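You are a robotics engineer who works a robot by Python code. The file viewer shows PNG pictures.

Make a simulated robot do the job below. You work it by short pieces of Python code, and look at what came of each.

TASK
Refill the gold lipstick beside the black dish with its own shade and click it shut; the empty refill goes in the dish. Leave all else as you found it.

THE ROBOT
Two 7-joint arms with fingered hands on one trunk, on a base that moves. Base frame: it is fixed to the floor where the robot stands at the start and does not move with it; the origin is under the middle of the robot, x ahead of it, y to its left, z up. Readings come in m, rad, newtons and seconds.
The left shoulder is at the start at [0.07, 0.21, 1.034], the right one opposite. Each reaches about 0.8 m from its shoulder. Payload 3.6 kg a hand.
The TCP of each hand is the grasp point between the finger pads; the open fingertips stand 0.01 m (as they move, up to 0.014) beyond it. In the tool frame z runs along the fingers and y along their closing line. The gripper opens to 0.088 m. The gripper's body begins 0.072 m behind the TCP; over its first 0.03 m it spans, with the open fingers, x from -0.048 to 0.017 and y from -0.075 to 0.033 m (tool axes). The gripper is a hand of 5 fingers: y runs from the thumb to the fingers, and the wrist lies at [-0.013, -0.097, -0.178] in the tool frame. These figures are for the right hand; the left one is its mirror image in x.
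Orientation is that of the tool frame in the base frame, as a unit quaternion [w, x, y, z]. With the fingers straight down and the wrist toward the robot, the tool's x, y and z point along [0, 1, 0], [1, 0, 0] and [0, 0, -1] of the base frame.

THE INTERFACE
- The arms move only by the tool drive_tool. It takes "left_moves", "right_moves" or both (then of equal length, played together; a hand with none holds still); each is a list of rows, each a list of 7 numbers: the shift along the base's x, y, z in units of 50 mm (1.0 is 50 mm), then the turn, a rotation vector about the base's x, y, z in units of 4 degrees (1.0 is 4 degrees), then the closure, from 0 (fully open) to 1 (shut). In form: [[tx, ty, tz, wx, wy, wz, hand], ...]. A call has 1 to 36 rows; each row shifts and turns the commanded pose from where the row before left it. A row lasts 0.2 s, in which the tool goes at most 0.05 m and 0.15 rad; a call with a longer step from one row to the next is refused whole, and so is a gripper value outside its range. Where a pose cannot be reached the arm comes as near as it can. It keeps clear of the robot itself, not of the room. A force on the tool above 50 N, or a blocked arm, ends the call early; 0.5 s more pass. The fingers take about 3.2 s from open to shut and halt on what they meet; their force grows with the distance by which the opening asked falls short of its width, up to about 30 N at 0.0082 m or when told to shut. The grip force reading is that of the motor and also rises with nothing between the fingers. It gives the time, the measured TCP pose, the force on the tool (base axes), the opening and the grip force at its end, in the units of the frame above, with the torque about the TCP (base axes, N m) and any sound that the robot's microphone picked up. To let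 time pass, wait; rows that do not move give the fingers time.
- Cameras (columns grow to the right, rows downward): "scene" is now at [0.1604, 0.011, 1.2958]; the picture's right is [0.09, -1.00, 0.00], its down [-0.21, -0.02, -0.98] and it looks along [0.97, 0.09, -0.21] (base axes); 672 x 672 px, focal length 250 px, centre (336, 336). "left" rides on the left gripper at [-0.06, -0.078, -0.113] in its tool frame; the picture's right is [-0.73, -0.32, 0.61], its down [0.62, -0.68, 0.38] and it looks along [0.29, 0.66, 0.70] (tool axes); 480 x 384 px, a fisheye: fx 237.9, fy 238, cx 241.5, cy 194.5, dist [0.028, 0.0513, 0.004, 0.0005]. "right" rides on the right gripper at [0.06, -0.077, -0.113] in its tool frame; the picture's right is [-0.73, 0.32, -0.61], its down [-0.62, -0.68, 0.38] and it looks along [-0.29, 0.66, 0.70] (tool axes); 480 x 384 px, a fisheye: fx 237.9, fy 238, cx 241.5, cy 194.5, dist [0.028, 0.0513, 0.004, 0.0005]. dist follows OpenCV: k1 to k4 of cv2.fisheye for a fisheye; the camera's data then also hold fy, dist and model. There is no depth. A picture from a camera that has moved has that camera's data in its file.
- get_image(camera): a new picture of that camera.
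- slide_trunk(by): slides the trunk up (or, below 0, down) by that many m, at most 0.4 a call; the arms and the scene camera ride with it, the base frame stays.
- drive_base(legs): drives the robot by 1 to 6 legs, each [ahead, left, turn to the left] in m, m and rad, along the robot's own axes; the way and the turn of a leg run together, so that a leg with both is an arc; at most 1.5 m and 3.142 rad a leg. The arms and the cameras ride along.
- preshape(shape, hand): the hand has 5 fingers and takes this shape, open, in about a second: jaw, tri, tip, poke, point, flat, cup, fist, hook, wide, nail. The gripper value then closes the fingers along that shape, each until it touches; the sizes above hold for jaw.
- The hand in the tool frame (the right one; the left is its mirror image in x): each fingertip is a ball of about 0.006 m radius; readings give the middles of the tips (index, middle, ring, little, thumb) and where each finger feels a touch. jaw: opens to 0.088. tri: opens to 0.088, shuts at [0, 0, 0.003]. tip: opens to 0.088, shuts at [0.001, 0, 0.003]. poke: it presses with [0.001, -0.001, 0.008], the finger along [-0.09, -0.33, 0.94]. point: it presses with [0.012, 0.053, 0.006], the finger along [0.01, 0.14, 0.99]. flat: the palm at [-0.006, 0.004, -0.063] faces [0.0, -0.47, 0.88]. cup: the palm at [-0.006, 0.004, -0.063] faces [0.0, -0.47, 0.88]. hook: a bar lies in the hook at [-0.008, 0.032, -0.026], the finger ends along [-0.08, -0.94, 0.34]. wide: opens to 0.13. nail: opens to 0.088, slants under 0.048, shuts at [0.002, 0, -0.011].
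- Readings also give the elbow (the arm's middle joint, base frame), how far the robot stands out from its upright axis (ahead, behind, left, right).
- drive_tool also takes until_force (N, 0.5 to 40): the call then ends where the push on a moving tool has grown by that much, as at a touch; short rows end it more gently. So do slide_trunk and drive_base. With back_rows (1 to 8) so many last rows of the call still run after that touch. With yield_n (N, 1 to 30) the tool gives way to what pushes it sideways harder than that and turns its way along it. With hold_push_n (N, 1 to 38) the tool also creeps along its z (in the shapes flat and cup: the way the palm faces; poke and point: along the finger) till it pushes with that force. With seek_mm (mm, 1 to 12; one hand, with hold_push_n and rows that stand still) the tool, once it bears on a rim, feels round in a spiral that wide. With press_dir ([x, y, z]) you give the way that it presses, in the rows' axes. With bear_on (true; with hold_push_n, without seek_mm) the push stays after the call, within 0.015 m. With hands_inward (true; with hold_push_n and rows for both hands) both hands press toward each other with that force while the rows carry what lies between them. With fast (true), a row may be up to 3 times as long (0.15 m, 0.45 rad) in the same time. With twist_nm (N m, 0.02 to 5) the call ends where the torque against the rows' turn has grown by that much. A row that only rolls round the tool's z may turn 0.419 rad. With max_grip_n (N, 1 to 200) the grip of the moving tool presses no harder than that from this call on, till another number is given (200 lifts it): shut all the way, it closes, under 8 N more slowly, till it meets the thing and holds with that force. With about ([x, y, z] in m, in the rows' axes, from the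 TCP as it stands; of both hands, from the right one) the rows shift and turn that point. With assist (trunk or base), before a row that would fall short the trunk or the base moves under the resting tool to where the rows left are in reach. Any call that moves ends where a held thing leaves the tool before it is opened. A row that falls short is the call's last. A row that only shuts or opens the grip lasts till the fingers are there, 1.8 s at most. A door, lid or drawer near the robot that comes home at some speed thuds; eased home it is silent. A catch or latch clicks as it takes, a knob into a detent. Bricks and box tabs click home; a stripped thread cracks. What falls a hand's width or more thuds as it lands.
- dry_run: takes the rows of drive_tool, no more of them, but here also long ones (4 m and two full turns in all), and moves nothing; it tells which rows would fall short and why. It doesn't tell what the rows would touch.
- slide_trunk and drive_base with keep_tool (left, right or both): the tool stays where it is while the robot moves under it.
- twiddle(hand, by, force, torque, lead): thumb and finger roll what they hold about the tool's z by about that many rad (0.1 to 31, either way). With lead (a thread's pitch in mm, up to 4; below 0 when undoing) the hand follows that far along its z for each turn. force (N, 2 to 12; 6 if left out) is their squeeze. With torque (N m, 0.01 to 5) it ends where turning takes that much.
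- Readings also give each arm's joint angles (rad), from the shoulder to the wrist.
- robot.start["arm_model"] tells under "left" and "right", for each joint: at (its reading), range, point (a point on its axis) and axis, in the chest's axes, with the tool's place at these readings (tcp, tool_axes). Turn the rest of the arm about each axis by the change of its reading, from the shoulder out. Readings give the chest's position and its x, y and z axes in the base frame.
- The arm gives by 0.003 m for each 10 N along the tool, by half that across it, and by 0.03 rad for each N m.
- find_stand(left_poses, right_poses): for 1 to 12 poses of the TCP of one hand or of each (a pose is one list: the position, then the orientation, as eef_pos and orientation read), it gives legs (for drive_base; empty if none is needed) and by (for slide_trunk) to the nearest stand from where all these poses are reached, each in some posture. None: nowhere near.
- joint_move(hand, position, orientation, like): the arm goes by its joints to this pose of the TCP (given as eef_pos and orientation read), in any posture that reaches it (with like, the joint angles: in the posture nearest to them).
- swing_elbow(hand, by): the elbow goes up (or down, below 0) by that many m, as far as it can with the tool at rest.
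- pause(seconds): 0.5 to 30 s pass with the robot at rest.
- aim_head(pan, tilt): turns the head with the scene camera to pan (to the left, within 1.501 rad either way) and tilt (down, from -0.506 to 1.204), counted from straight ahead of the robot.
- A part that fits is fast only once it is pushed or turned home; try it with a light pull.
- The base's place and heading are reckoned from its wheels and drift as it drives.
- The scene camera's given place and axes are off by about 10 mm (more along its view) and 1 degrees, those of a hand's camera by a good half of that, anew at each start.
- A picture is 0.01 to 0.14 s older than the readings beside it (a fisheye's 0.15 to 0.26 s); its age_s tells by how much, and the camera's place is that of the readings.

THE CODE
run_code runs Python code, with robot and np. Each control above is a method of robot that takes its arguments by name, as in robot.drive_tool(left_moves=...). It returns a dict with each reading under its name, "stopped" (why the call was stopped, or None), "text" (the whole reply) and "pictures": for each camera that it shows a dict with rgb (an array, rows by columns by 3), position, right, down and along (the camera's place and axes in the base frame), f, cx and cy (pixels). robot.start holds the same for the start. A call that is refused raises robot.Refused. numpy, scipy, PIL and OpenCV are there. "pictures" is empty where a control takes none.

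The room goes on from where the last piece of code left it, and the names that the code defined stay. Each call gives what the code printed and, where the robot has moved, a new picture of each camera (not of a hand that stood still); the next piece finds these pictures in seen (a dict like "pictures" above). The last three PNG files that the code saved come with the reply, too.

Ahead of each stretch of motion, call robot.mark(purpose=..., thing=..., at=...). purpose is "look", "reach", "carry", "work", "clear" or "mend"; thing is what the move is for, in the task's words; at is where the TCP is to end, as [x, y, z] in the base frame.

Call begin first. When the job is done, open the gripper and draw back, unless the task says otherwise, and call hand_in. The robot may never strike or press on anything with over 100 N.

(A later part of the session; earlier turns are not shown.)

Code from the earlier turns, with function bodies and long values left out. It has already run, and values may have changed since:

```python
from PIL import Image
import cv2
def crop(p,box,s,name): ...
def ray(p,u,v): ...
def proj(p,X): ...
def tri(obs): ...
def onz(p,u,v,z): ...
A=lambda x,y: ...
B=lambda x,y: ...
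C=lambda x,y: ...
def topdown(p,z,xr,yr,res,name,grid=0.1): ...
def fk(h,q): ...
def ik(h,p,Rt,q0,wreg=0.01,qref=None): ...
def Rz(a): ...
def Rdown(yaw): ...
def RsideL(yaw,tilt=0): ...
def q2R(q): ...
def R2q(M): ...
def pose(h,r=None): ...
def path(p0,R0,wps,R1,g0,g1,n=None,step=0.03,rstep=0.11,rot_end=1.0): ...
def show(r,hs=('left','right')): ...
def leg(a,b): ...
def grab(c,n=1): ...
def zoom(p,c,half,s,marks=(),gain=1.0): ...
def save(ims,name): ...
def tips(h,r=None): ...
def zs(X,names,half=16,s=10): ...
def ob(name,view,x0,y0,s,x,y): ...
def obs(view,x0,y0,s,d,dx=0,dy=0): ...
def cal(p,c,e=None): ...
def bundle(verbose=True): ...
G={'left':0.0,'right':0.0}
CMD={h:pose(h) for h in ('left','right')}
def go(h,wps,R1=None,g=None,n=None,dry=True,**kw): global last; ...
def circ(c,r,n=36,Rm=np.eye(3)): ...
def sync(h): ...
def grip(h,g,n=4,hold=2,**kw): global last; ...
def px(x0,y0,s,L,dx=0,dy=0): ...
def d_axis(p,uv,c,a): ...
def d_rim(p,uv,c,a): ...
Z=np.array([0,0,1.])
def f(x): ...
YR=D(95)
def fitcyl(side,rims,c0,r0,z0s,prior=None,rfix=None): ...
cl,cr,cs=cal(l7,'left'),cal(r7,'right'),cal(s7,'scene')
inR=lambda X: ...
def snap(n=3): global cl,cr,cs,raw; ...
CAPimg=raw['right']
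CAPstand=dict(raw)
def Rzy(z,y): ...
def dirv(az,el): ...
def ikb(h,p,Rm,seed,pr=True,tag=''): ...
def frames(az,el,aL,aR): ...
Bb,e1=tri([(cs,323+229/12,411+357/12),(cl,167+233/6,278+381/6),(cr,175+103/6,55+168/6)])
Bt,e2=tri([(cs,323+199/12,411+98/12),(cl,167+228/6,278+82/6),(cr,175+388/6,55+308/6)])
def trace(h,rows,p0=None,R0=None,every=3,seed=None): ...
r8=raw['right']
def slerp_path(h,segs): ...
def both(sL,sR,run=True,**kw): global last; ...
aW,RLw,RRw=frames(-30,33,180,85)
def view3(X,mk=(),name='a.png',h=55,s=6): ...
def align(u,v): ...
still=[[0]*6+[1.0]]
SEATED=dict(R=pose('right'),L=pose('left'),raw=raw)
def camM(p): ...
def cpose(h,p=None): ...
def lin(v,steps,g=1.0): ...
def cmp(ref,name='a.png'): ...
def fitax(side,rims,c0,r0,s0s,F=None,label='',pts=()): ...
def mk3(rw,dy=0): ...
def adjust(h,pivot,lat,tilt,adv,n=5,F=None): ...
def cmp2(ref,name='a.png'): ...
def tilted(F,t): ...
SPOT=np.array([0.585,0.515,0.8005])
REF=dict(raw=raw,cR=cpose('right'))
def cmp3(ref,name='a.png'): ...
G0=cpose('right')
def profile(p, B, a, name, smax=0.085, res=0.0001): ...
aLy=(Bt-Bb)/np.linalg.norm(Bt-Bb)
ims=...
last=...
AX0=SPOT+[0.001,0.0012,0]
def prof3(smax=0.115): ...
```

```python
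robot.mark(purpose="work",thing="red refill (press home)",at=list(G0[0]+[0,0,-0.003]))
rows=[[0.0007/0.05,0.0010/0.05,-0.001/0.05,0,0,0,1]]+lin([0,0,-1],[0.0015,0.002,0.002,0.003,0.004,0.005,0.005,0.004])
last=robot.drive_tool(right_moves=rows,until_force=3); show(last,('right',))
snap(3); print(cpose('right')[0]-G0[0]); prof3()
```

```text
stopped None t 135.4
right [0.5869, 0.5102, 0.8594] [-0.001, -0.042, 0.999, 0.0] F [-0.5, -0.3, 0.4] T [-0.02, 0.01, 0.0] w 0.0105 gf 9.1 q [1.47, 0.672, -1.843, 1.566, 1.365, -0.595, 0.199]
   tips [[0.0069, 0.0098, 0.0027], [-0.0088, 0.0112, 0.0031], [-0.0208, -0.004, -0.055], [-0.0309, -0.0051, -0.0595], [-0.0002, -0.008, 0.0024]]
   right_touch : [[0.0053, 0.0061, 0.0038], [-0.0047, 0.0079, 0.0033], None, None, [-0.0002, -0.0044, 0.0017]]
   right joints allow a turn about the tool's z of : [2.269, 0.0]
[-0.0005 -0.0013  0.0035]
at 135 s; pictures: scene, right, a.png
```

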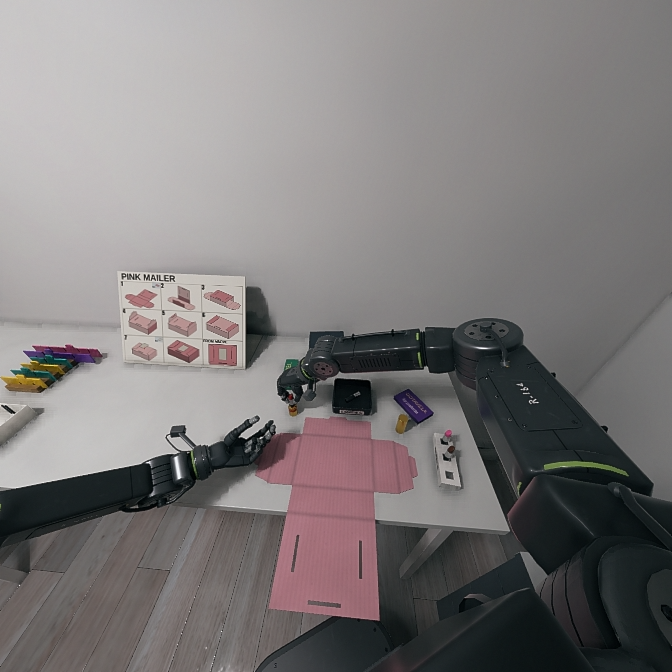

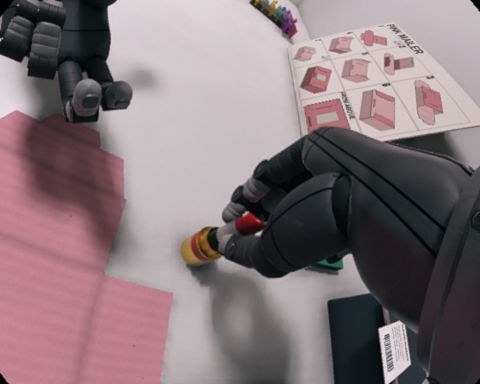

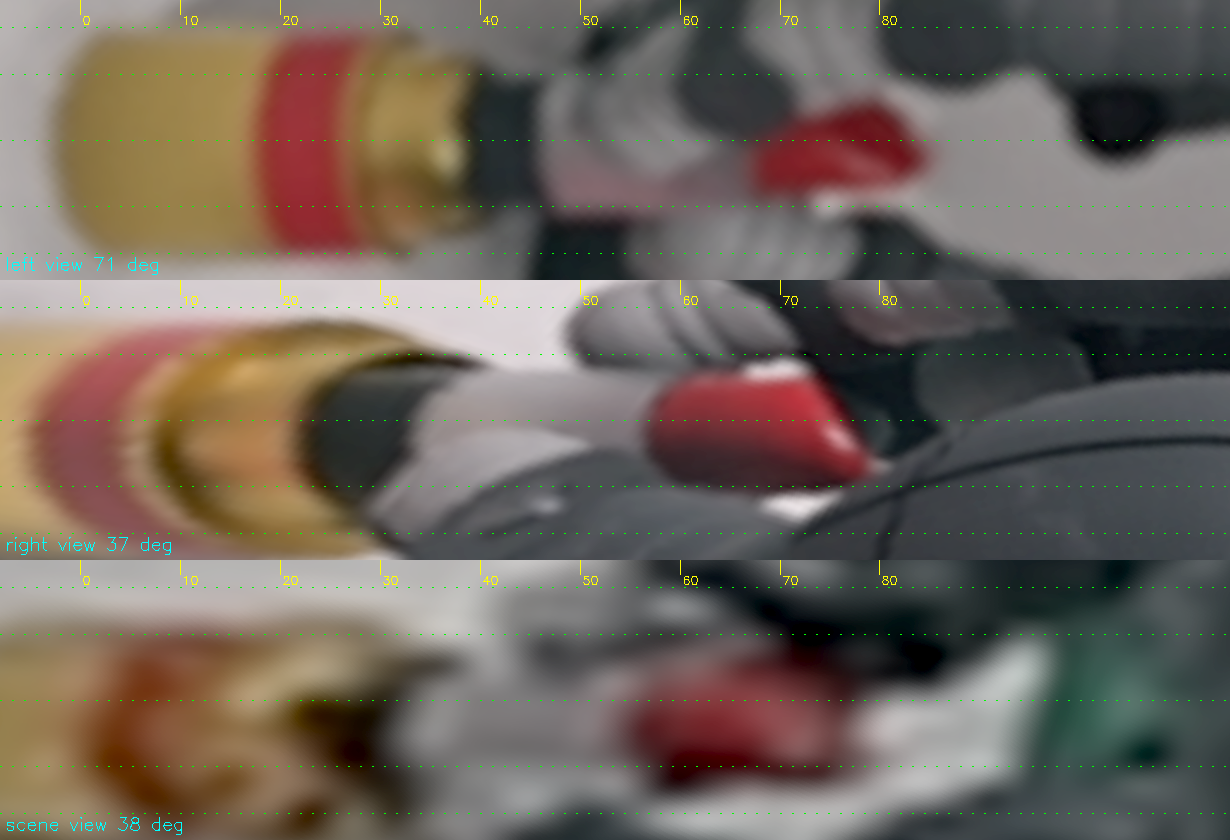

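```python
robot.mark(purpose="work",thing="red refill (press home)",at=list(G0[0]+[0,0,-0.005]))
rows=lin([0,0,-1],[0.003,0.003,0.003,0.002,0.002,0.002,0.001])+still*3
last=robot.drive_tool(right_moves=rows,until_force=28,max_grip_n=15); show(last,('right',))
snap(3); print(cpose('right')[0]-G0[0]); prof3()
```

```text
stopped None t 137.6
right [0.5875, 0.5118, 0.8519] [0.0, -0.04, 0.999, 0.005] F [0.9, -1.1, 16.4] T [0.06, 0.01, -0.01] w 0.0104 gf 15.7 q [1.461, 0.658, -1.862, 1.543, 1.358, -0.56, 0.201]
   tips [[0.007, 0.0083, 0.0027], [-0.0079, 0.0115, 0.0019], [-0.0208, -0.004, -0.055], [-0.0309, -0.0051, -0.0595], [-0.0014, -0.0083, 0.0022]]
   left_mean force : [-0.01, 0.1, -0.04]
   right_mean force : [0.37, -1.29, 16.75]
   right_touch : [[0.0051, 0.0072, 0.0033], [-0.0039, 0.0081, 0.005], None, None, [0.0, -0.0044, 0.002]]
   right joints allow a turn about the tool's z of : [0.0, 0.0]
[ 0.0001 -0.     -0.0039]
at 138 s; pictures: scene, right, a.png
```

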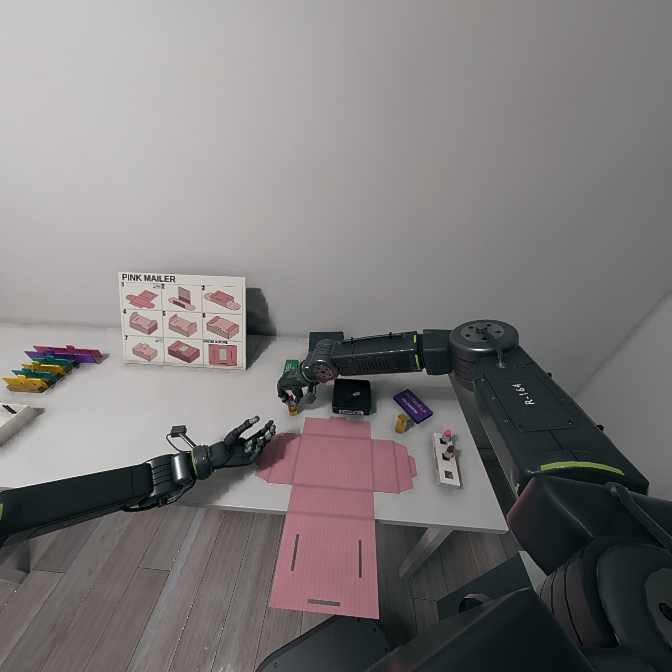

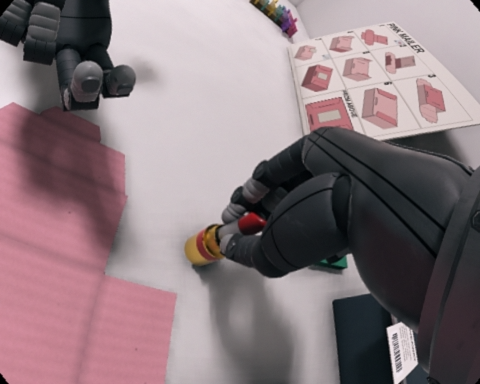

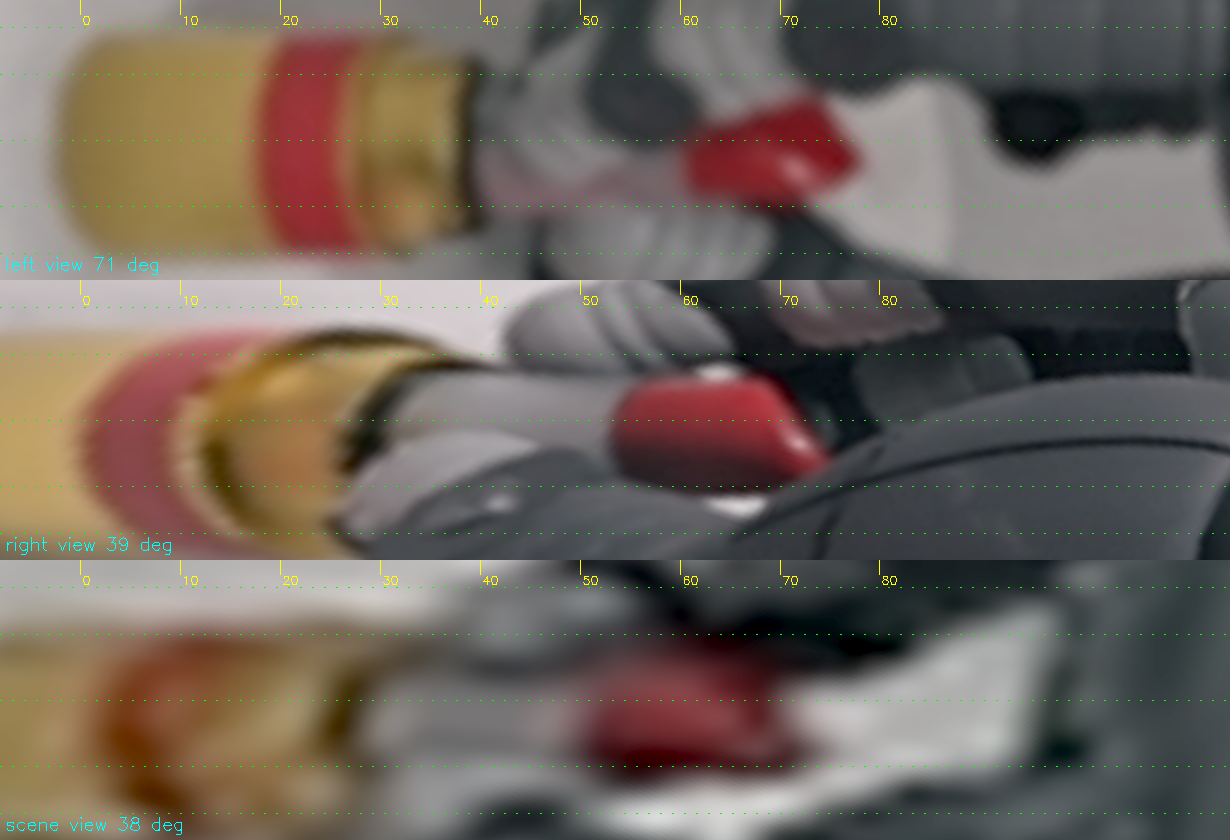

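```python
robot.mark(purpose="work",thing="red refill (press home)",at=list(G0[0]+[0,0,-0.005]))
last=robot.drive_tool(right_moves=lin([0,0,-1],[0.002,0.002])+still*2); show(last,('right',))
robot.mark(purpose="work",thing="red refill (light pull to check)",at=list(G0[0]+[0,0,0.002]))
last=robot.drive_tool(right_moves=lin([0,0,1],[0.005,0.005,0.004,0.003]),max_grip_n=12); show(last,('right',))
snap(3); print(cpose('right')[0]-G0[0]); prof3()
```

```text
stopped None t 138.5
right [0.5881, 0.5125, 0.8486] [-0.001, -0.04, 0.999, 0.005] F [-0.1, -1.6, 19.0] T [0.05, -0.01, 0.0] w 0.0118 gf 14.9 q [1.454, 0.654, -1.862, 1.532, 1.363, -0.555, 0.192]
   tips [[0.0063, 0.0088, 0.002], [-0.0077, 0.0104, 0.0012], [-0.0208, -0.004, -0.055], [-0.0309, -0.0051, -0.0595], [-0.0002, -0.0075, 0.0018]]
   left_mean force : [-0.08, 0.32, -0.11]
   right_mean force : [-0.17, -1.87, 19.05]
   right_touch : [[0.0055, 0.0062, 0.0023], [-0.0042, 0.0079, 0.0048], None, None, [-0.0004, -0.0043, 0.0012]]
   right joints allow a turn about the tool's z of : [0.0, 0.0]
stopped None t 139.7
right [0.5867, 0.511, 0.8555] [-0.002, -0.041, 0.999, 0.0] F [-0.5, 0.0, -0.6] T [0.0, -0.02, 0.03] w 0.0098 gf 8.3 q [1.47, 0.667, -1.855, 1.557, 1.363, -0.581, 0.202]
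   tips [[0.0071, 0.0096, 0.0027], [-0.0066, 0.0114, 0.0031], [-0.0208, -0.004, -0.055], [-0.0309, -0.0051, -0.0595], [-0.0001, -0.0088, 0.0026]]
   right_touch : [[0.0051, 0.0076, 0.0024], [-0.0046, 0.0079, 0.004], None, None, [0.0003, -0.0041, 0.0026]]
   right joints allow a turn about the tool's z of : [2.269, 0.0]
[-0.0007 -0.0015  0.0004]
at 140 s; pictures: scene, right, a.png
```

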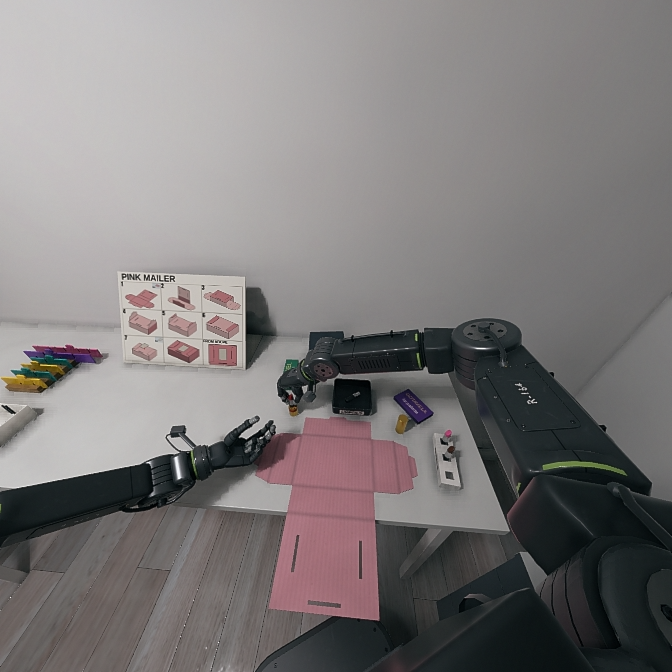

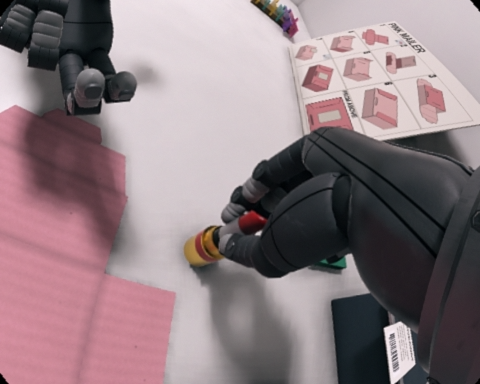

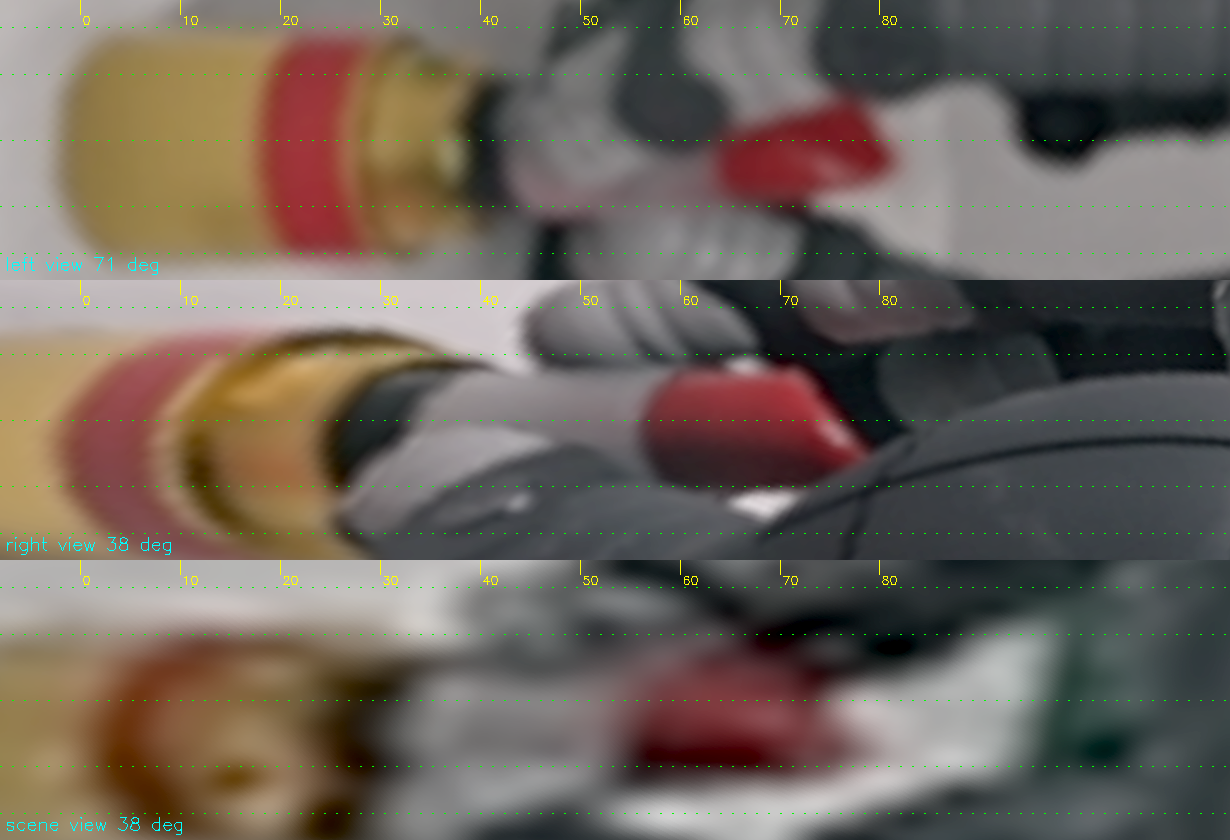

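```python
robot.mark(purpose="clear",thing="red refill, seated in the case",at=list(G0[0]+[0,0,0.045]))
CMD['right']=cpose('right'); p0=CMD['right'][0]
rows=lin([0,0,-1],[0.0033])+[[0]*6+[g] for g in (0.86,0.78,0.68)]+[[0,0,0.002/0.05,0,0,0,0.6]]
last=robot.drive_tool(right_moves=rows); G['right']=0.6; print(last['stopped'])
pC,RC=cpose('right',CAPstand['right']); CAP=pC+RC@[0,0.0033,0.0028]; CAP[2]=0.8005; print(CAP)
RCp=tilted(Rdown(YR),(0,1.0)); tC=CAP+[0,0,0.032]-RCp@[0,0.0018,0.0028]
CMD['right']=cpose('right',grab('right')); p0=CMD['right'][0]
robot.mark(purpose="reach",thing="gold lipstick's cap",at=list(tC))
go('right',[p0+[0,0,0.025],p0+[0.001,-0.003,0.048],[0.625,0.39,0.92],tC+[-0.005,0.02,0.065],tC+[0,0,0.037]],RCp,0.55,n=17)
snap(3)
mk=[circ(CAP+[0,0,z],0.011,24) for z in (0,0.052)]+[tips('right')[[0,1,4]]]
save([zoom(cr,(210,240),55,7,mk,1.2),zoom(cl,(277,122),55,7,[],1.5)],'a.png')
```

```text
None
[0.6728 0.2335 0.8005]
stopped None t 145.7
right [0.6754, 0.2297, 0.8712] [0.001, -0.043, 0.999, 0.01] F [0.4, 0.2, -0.5] T [0.01, -0.03, 0.02] w 0.0389 gf 0.1 q [1.459, 1.55, -1.859, 1.95, 1.813, -0.607, -0.637]
   tips [[0.0066, 0.0252, 0.0035], [-0.007, 0.0242, 0.0025], [-0.0207, -0.006, -0.0466], [-0.0313, -0.0066, -0.0519], [-0.0005, -0.026, 0.0035]]
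   right joints allow a turn about the tool's z of : [0.175, -1.745]
   err [ 0.0024 -0.0019 -0.0011] [ 0.0027 -0.0026 -0.0013]
origin 155 185 scale 7
origin 222 67 scale 7
at 146 s; pictures: scene, right, a.png
```

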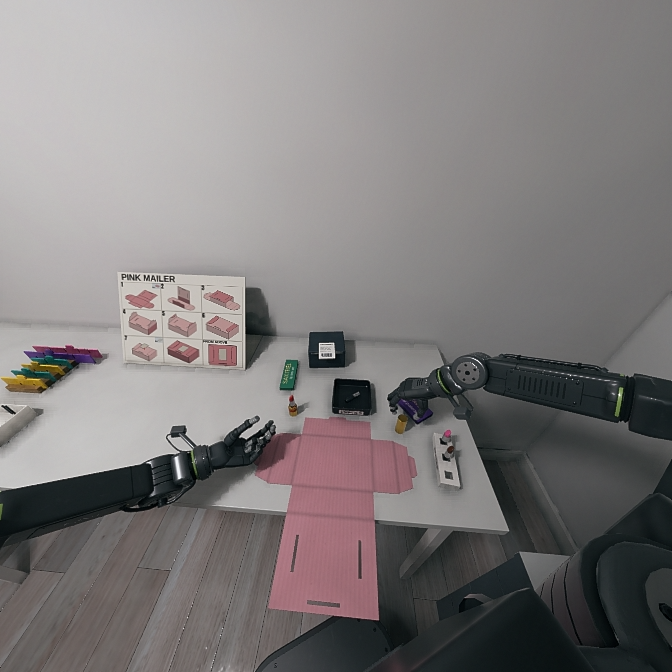

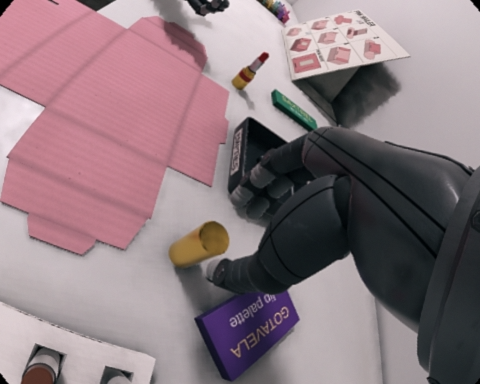

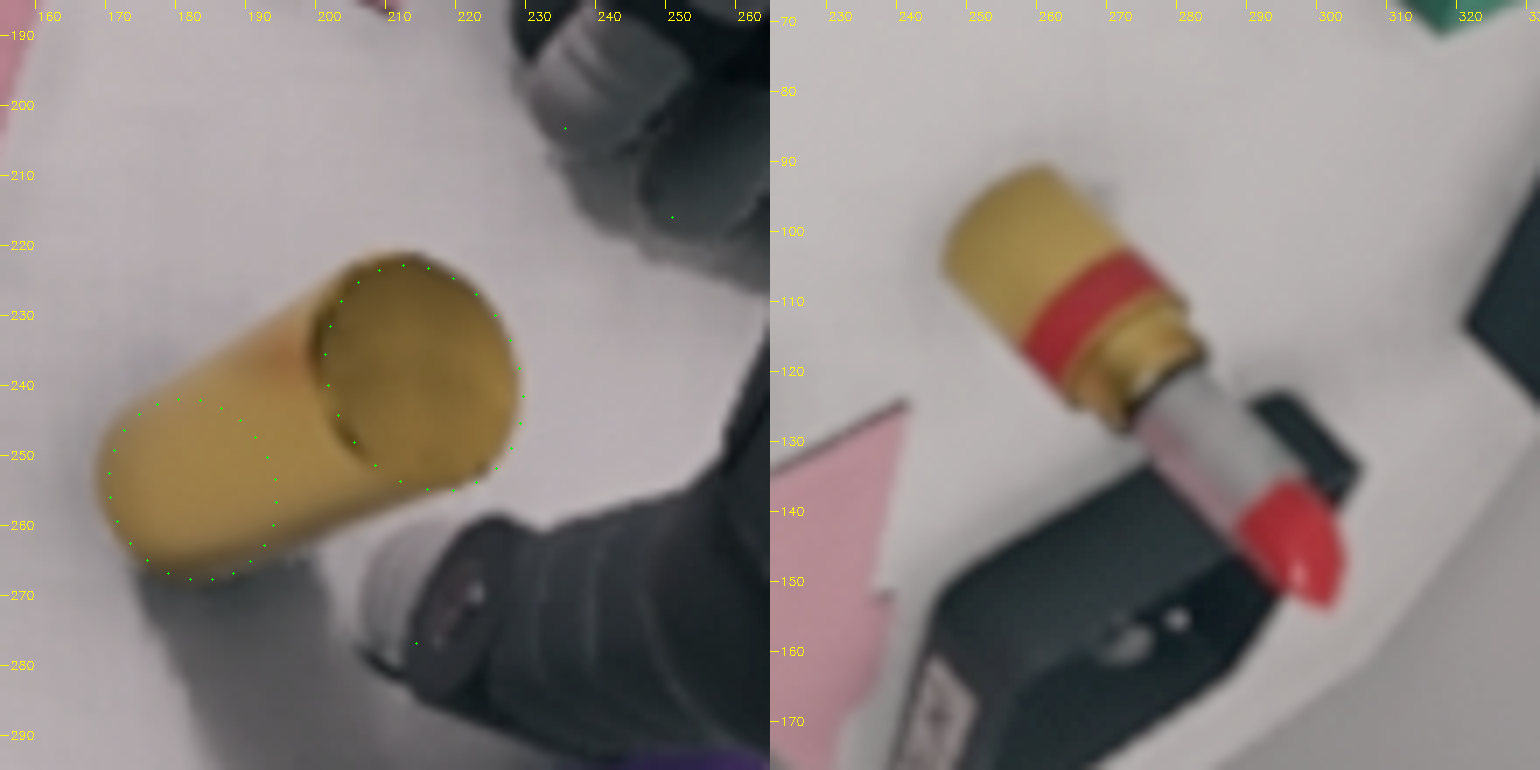

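```python
OPENREF=dict(raw=raw)
CMD['right']=cpose('right'); tC2=tC+[-0.0008,0,0]
robot.mark(purpose="reach",thing="gold lipstick's cap",at=list(tC2))
go('right',[tC2+[0,0,0.022],tC2],RCp,0.6,n=6)
if last['stopped'] is None:
    e=tC2-cpose('right',grab('right'))[0]; print(e); e[2]=0
    last=robot.drive_tool(right_moves=[[*map(float,0.6*e/0.05),0,0,0,0.65]]+[[0]*6+[g] for g in (0.7,0.74,0.79,0.88,1,1)],max_grip_n=15); G['right']=1.0; show(last,('right',))
snap(3)
mk=[circ(CAP+[0,0,z],0.011,24) for z in (0,0.052)]+[tips('right')[[0,1,4]]]
save([zoom(cr,(230,232),50,7,mk,1.2),zoom(cal(CAPimg,'right'),(230,232),50,7,[],1.2)],'a.png')
```

```text
stopped None t 147.4
right [0.672, 0.2312, 0.8346] [0.001, -0.043, 0.999, 0.009] F [-0.2, -0.4, -1.2] T [0.0, 0.03, -0.02] w 0.0352 gf 0.1 q [1.381, 1.499, -1.897, 1.902, 1.824, -0.496, -0.684]
   tips [[0.0064, 0.0231, 0.0033], [-0.0068, 0.0238, 0.0029], [-0.0207, -0.006, -0.0466], [-0.0313, -0.0066, -0.0519], [-0.0006, -0.0243, 0.0033]]
   right joints allow a turn about the tool's z of : [0.0, -2.618]
   err [-0.0002 -0.0004 -0.0007] [ 0.0007 -0.0027 -0.0013]
[-0.      0.0005  0.0002]
stopped None t 149.7
right [0.6721, 0.2311, 0.8349] [0.001, -0.042, 0.999, 0.009] F [0.3, 0.3, 0.6] T [0.01, 0.0, 0.0] w 0.019 gf 14.8 q [1.381, 1.499, -1.897, 1.902, 1.822, -0.496, -0.684]
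   tips [[0.0085, 0.0151, 0.0029], [-0.008, 0.0149, 0.0036], [-0.0216, -0.0048, -0.0541], [-0.0301, -0.0059, -0.0587], [0.0004, -0.0133, 0.0022]]
   left_mean force : [-0.13, 0.04, 0.08]
   right_mean force : [0.0, 0.21, 0.46]
   right_touch : [[0.0056, 0.012, 0.0029], [-0.0066, 0.012, 0.0029], None, None, [0.0, -0.0095, 0.0022]]
   right joints allow a turn about the tool's z of : [0.0, -2.618]
origin 180 182 scale 7
origin 180 182 scale 7
at 150 s; pictures: scene, right, a.png
```

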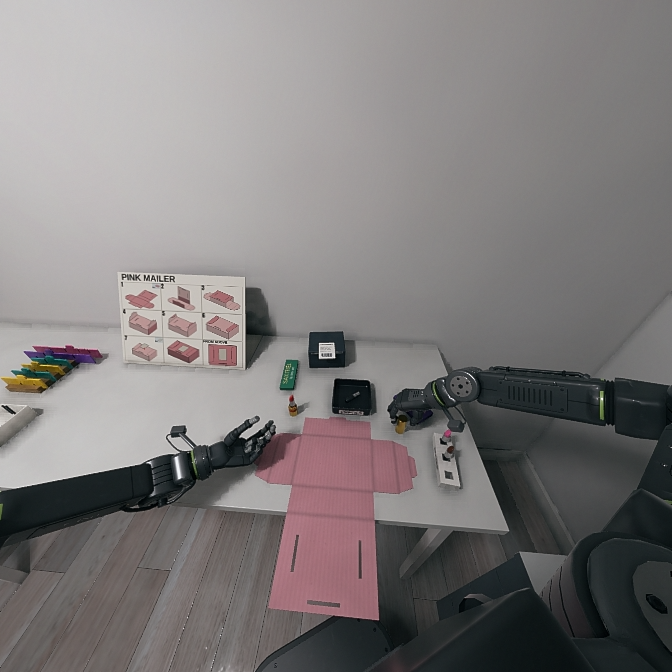

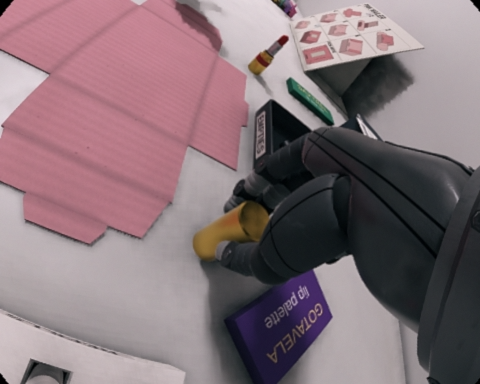

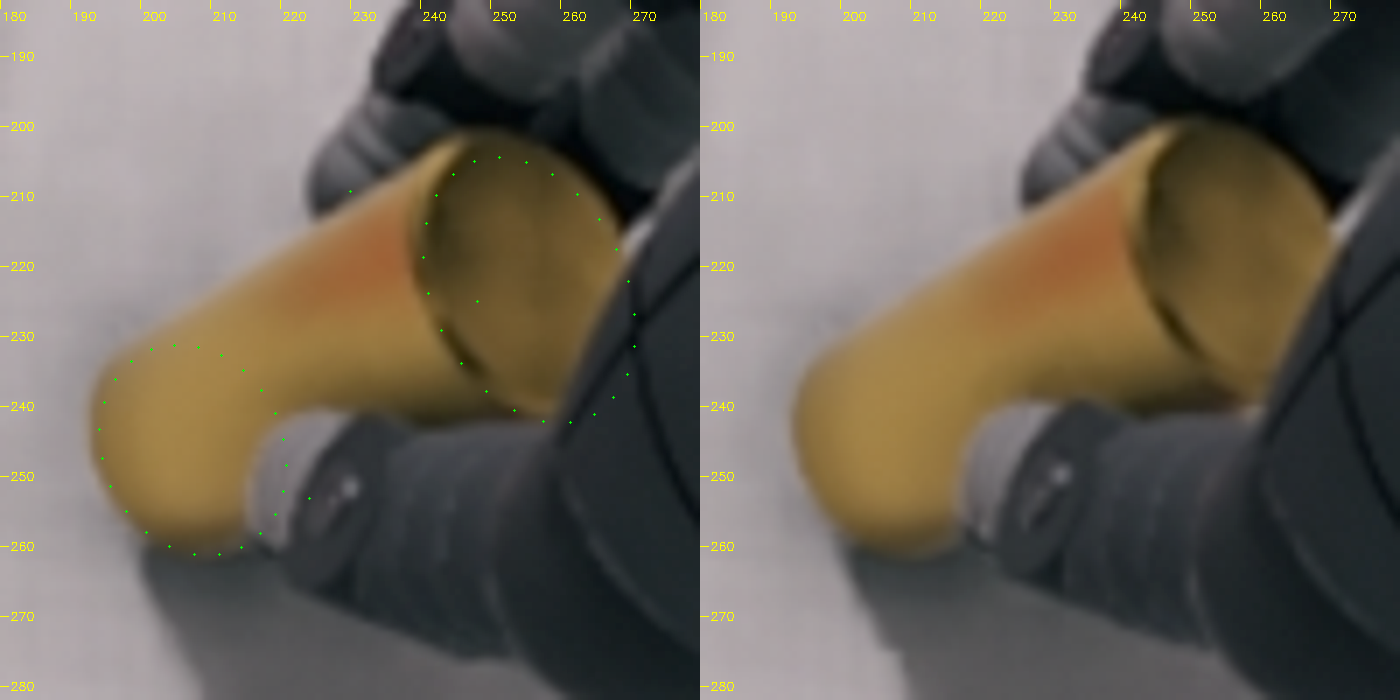

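```python
CMD['right']=cpose('right'); p0=CMD['right'][0]
tH=G0[0]+[-0.0005,-0.0012,0]; tH[2]=0.921; print(tH)
robot.mark(purpose="carry",thing="gold lipstick's cap, onto the case",at=list(tH))
go('right',[p0+[0,0,0.025],p0+[-0.015,0.04,0.08],[0.60,0.45,0.935],tH+[0,-0.003,0.008],tH],tilted(Rdown(YR),(0.7,1.3)),n=17)
snap(4); print(cpose('right')[0]-tH); prof3(0.145)
```

```text
[0.5867 0.5109 0.921 ]
stopped None t 153.7
right [0.5871, 0.5121, 0.9207] [-0.005, -0.048, 0.999, 0.012] F [-0.4, -0.2, -0.8] T [-0.06, -0.02, -0.02] w 0.0189 gf 14.6 q [1.578, 0.716, -1.806, 1.637, 1.461, -0.672, 0.169]
   tips [[0.0085, 0.0151, 0.0029], [-0.008, 0.0149, 0.0036], [-0.0209, -0.0039, -0.0537], [-0.0311, -0.0051, -0.0589], [0.0004, -0.0133, 0.0022]]
   right_touch : [[0.0054, 0.0119, 0.0025], [-0.0056, 0.0125, 0.0034], None, None, [0.0, -0.0094, 0.0015]]
   right joints allow a turn about the tool's z of : [2.269, -1.222]
   err [ 0.0004  0.0012 -0.0003] [ 0.0021 -0.0032  0.0087]
[ 0.0007  0.0012 -0.0007]
at 154 s; pictures: scene, right, a.png
```

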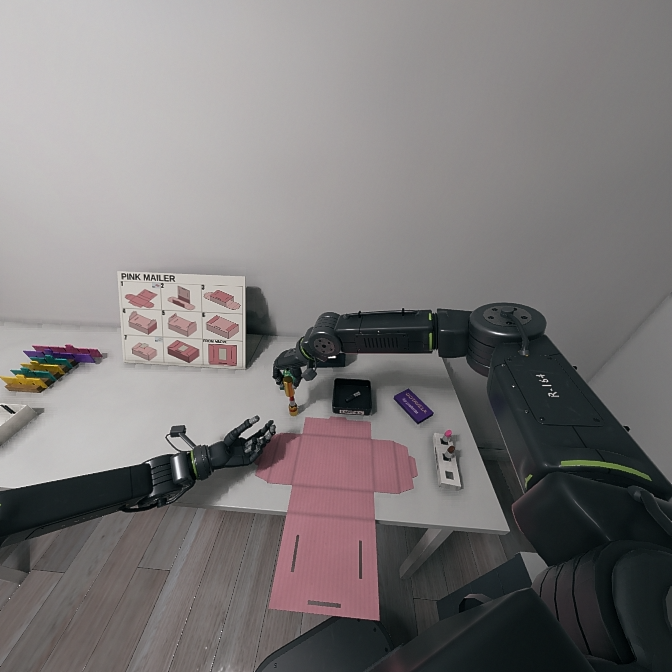

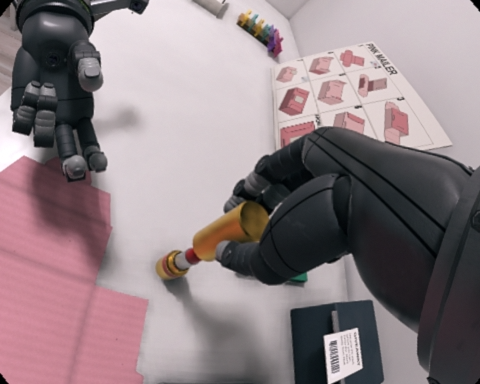

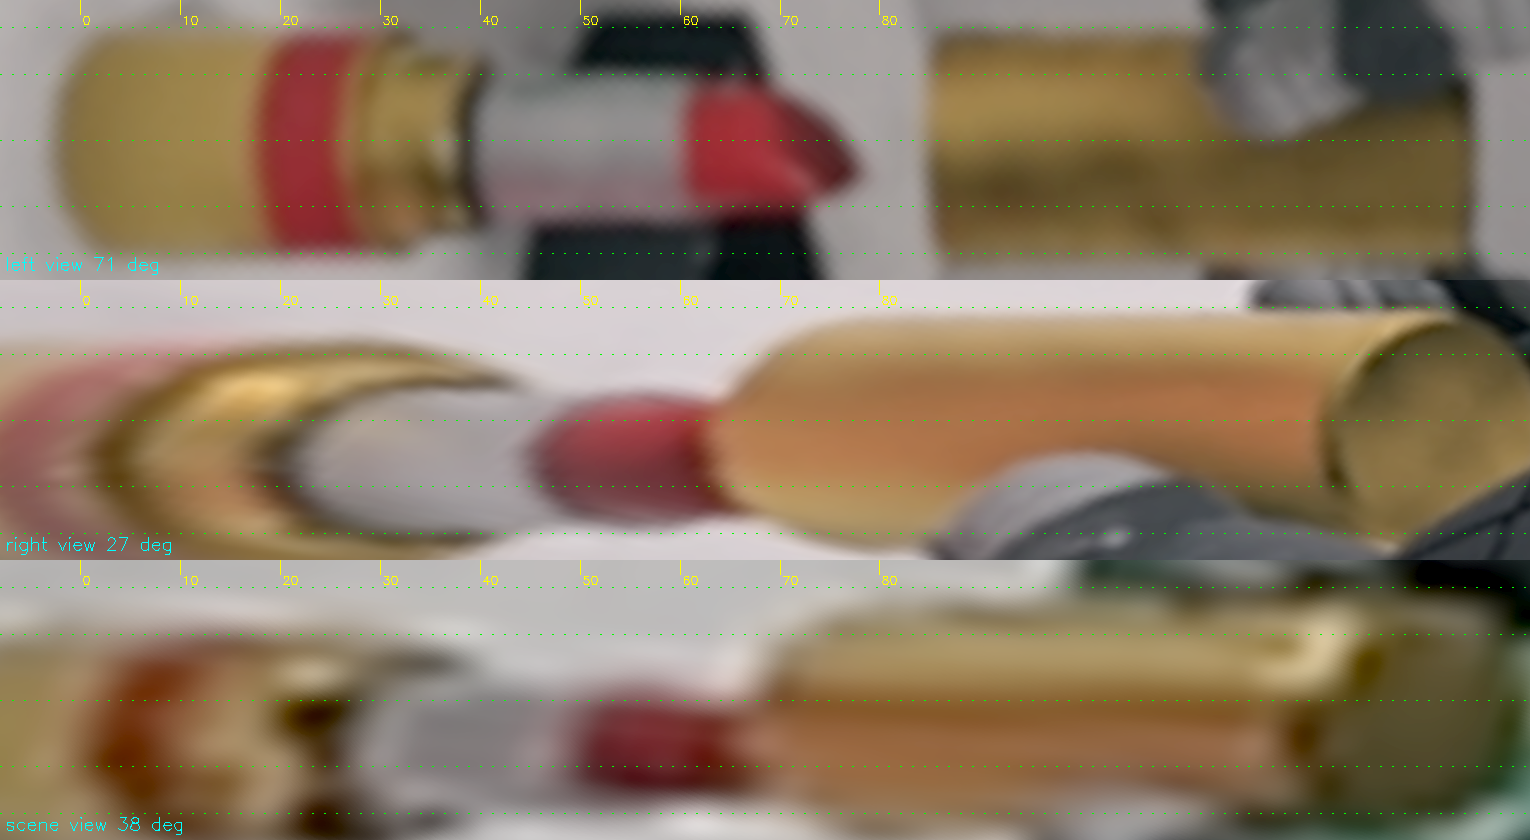

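```python
H0=cpose('right')
robot.mark(purpose="carry",thing="gold lipstick's cap, onto the case",at=list(H0[0]+[0.0022,-0.0011,-0.054]))
rows=[[0.0013/0.05,-0.0006/0.05,-0.001/0.05,0,0,0,1],[0.001/0.05,-0.0005/0.05,-0.002/0.05,0,0,0,1]]+lin([0,0,-1],[0.004,0.005,0.005,0.005,0.005,0.005,0.005,0.004])
last=robot.drive_tool(right_moves=rows,until_force=2.5); show(last,('right',))
snap(4); print(cpose('right')[0]-H0[0]); prof3(0.105)
```

```text
stopped None t 156.5
right [0.5864, 0.5114, 0.8798] [-0.006, -0.048, 0.999, 0.011] F [-0.1, -0.3, -1.6] T [-0.04, 0.0, 0.0] w 0.0195 gf 15.3 q [1.517, 0.695, -1.852, 1.592, 1.421, -0.59, 0.166]
   tips [[0.0073, 0.0153, 0.0031], [-0.008, 0.0149, 0.0036], [-0.0225, -0.0028, -0.0553], [-0.0312, -0.004, -0.0598], [0.0004, -0.0133, 0.0022]]
   right_touch : [[0.007, 0.0122, 0.0033], [-0.0056, 0.0125, 0.0031], None, None, [-0.0003, -0.0088, 0.0022]]
   right joints allow a turn about the tool's z of : [2.443, -1.222]
[-0.0001 -0.0022 -0.0416]
at 157 s; pictures: scene, right, a.png
```

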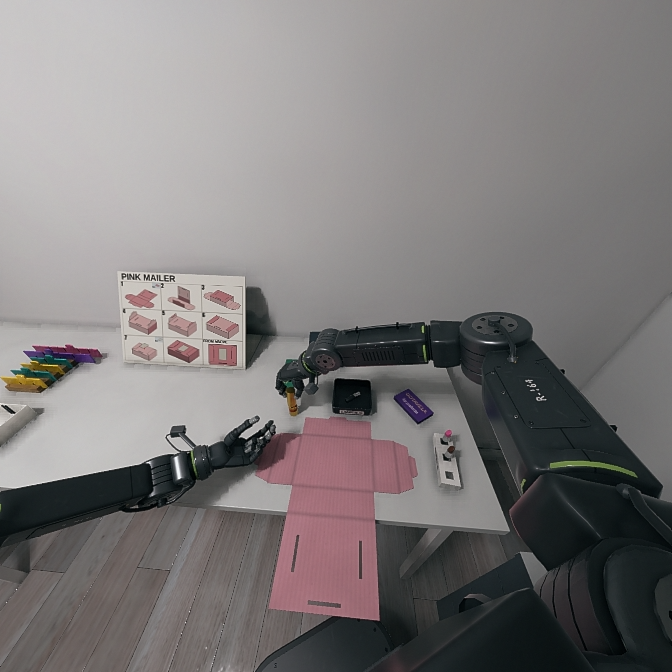

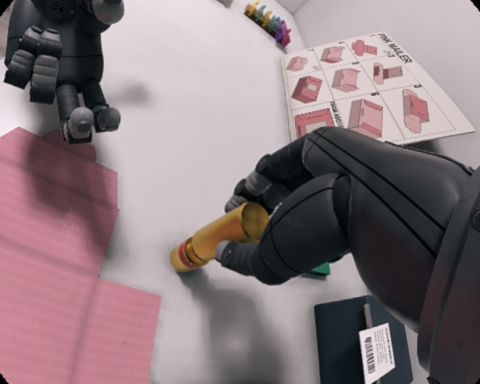

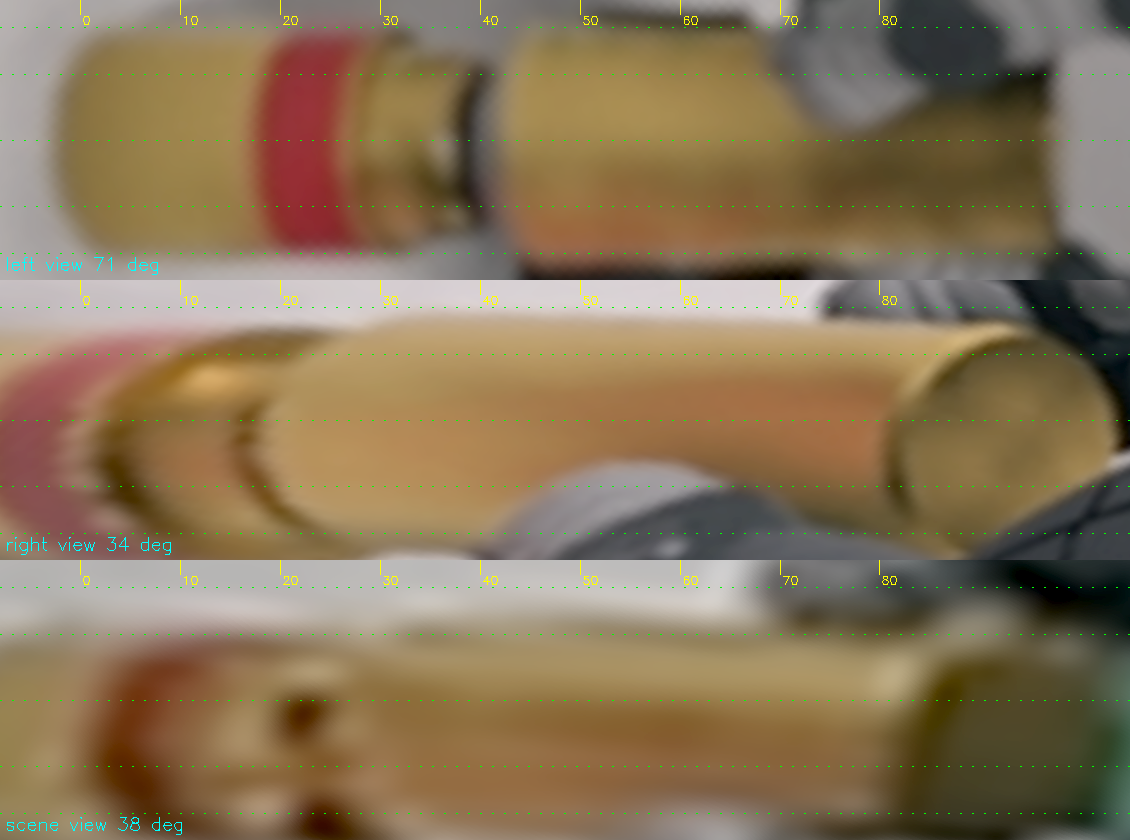

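```python
robot.mark(purpose="work",thing="gold lipstick's cap (click shut)",at=list(H0[0]+[0.0012,-0.0018,-0.056]))
rows=[[0.0013/0.05,0.0005/0.05,-0.0015/0.05,0,0,0,1]]+lin([0,0,-1],[0.0015,0.0015,0.0015,0.0015,0.002,0.002,0.002,0.002,0.002])
last=robot.drive_tool(right_moves=rows,until_force=3.5); show(last,('right',))
snap(4); print(cpose('right')[0]-H0[0]); prof3(0.105)
```

```text
stopped stopped in row 10 (right hand): the force on the tool changed by as much as was asked; the commanded pose now lies on the row's line, as far along as the tool got t 159.2
right [0.5887, 0.5124, 0.8668] [-0.006, -0.048, 0.999, 0.011] F [0.8, -0.9, 1.5] T [0.0, -0.01, 0.01] w 0.0196 gf 15.0 q [1.485, 0.682, -1.85, 1.566, 1.41, -0.571, 0.155]
   tips [[0.0065, 0.0152, 0.0027], [-0.008, 0.0149, 0.0036], [-0.0225, -0.0028, -0.0553], [-0.0312, -0.004, -0.0598], [0.0004, -0.0133, 0.0022]]
   right_touch : [[0.0065, 0.0123, 0.0035], [-0.0066, 0.0126, 0.0023], None, None, [0.0, -0.0097, 0.002]]
   right joints allow a turn about the tool's z of : [0.0, 0.0]
   stopped in row 10 (right hand) : the force on the tool changed by as much as was asked; the commanded pose now lies on the row's line, as far along as the tool got
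[ 0.0018 -0.0002 -0.0541]
at 159 s; pictures: scene, right, a.png
```

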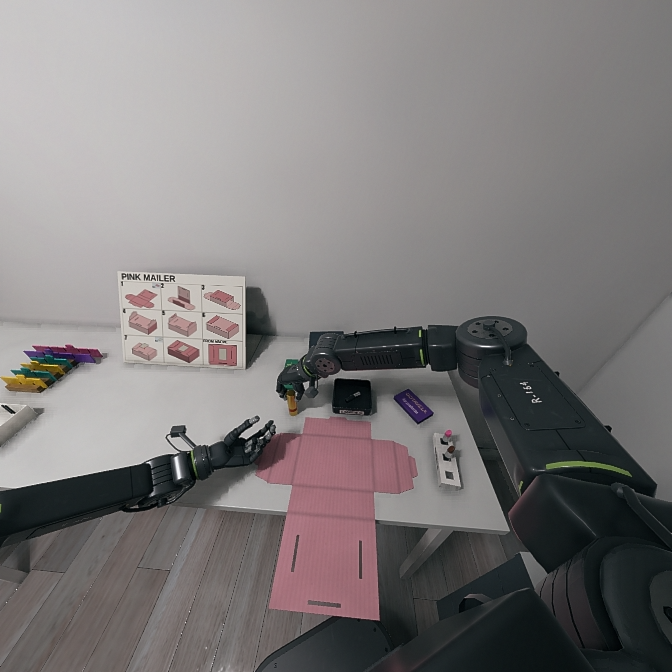

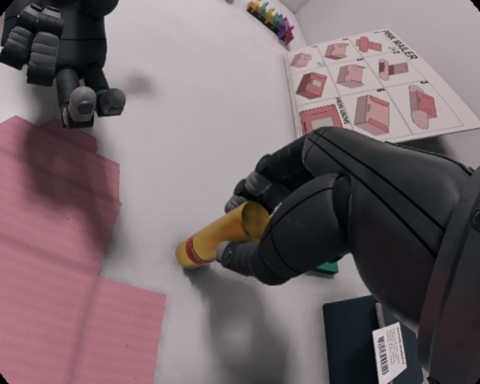

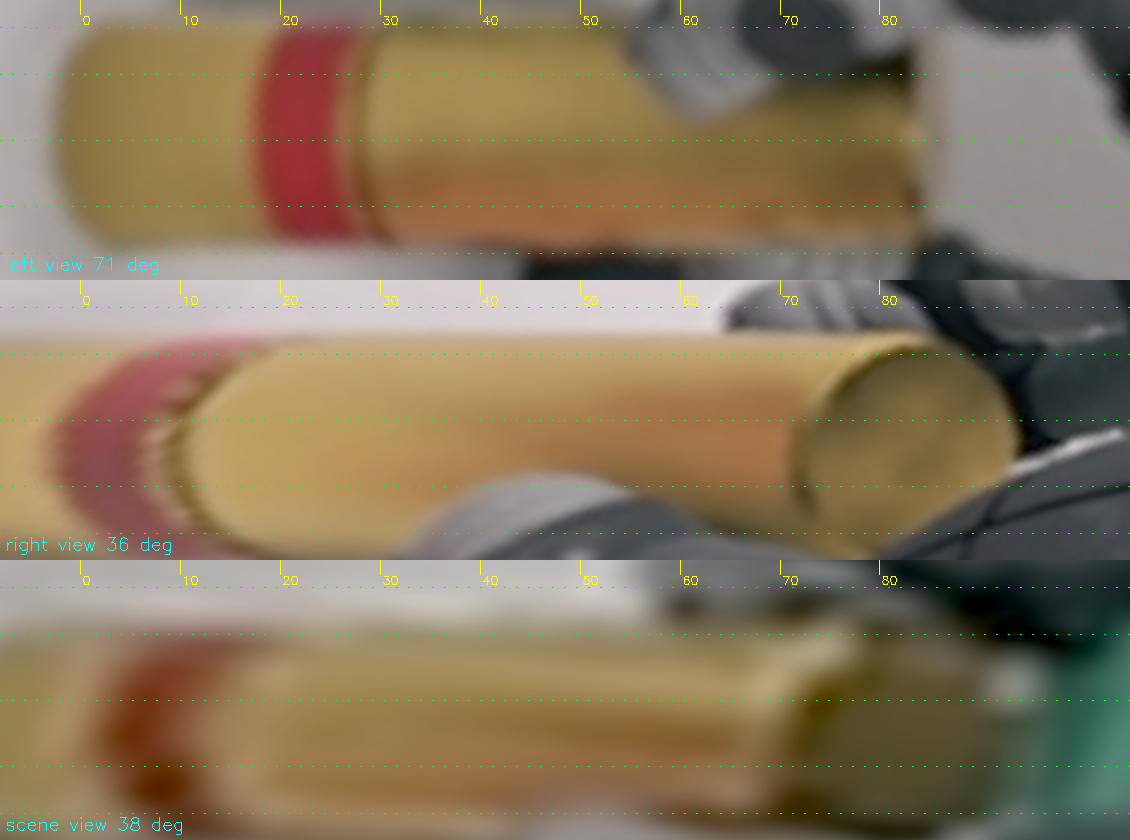

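```python
robot.mark(purpose="work",thing="gold lipstick's cap (click shut)",at=list(H0[0]+[0.0012,-0.001,-0.057]))
rows=[[-0.0003/0.05,-0.0006/0.05,-0.0015/0.05,0,0,0,1]]+lin([0,0,-1],[0.0015]*5)
last=robot.drive_tool(right_moves=rows,until_force=15,max_grip_n=19); show(last,('right',))
snap(4); print(cpose('right')[0]-H0[0]); prof3(0.105)
```

```text
stopped None t 160.8
right [0.5883, 0.5106, 0.8628] [-0.006, -0.047, 0.999, 0.014] F [0.3, 0.3, 12.5] T [0.07, -0.04, 0.05] w 0.0189 gf 18.7 q [1.475, 0.681, -1.848, 1.559, 1.407, -0.56, 0.15]
   tips [[0.0065, 0.0152, 0.0027], [-0.0084, 0.0153, 0.002], [-0.0225, -0.0028, -0.0553], [-0.0312, -0.004, -0.0598], [0.0004, -0.0133, 0.0022]]
   right_touch : [[0.0055, 0.0125, 0.0029], [-0.0053, 0.0119, 0.0034], None, None, [0.0001, -0.01, 0.0017]]
   right joints allow a turn about the tool's z of : [0.0, 0.0]
   heard : snap
[ 0.0015 -0.0005 -0.0571]
at 161 s; pictures: scene, a.png
```

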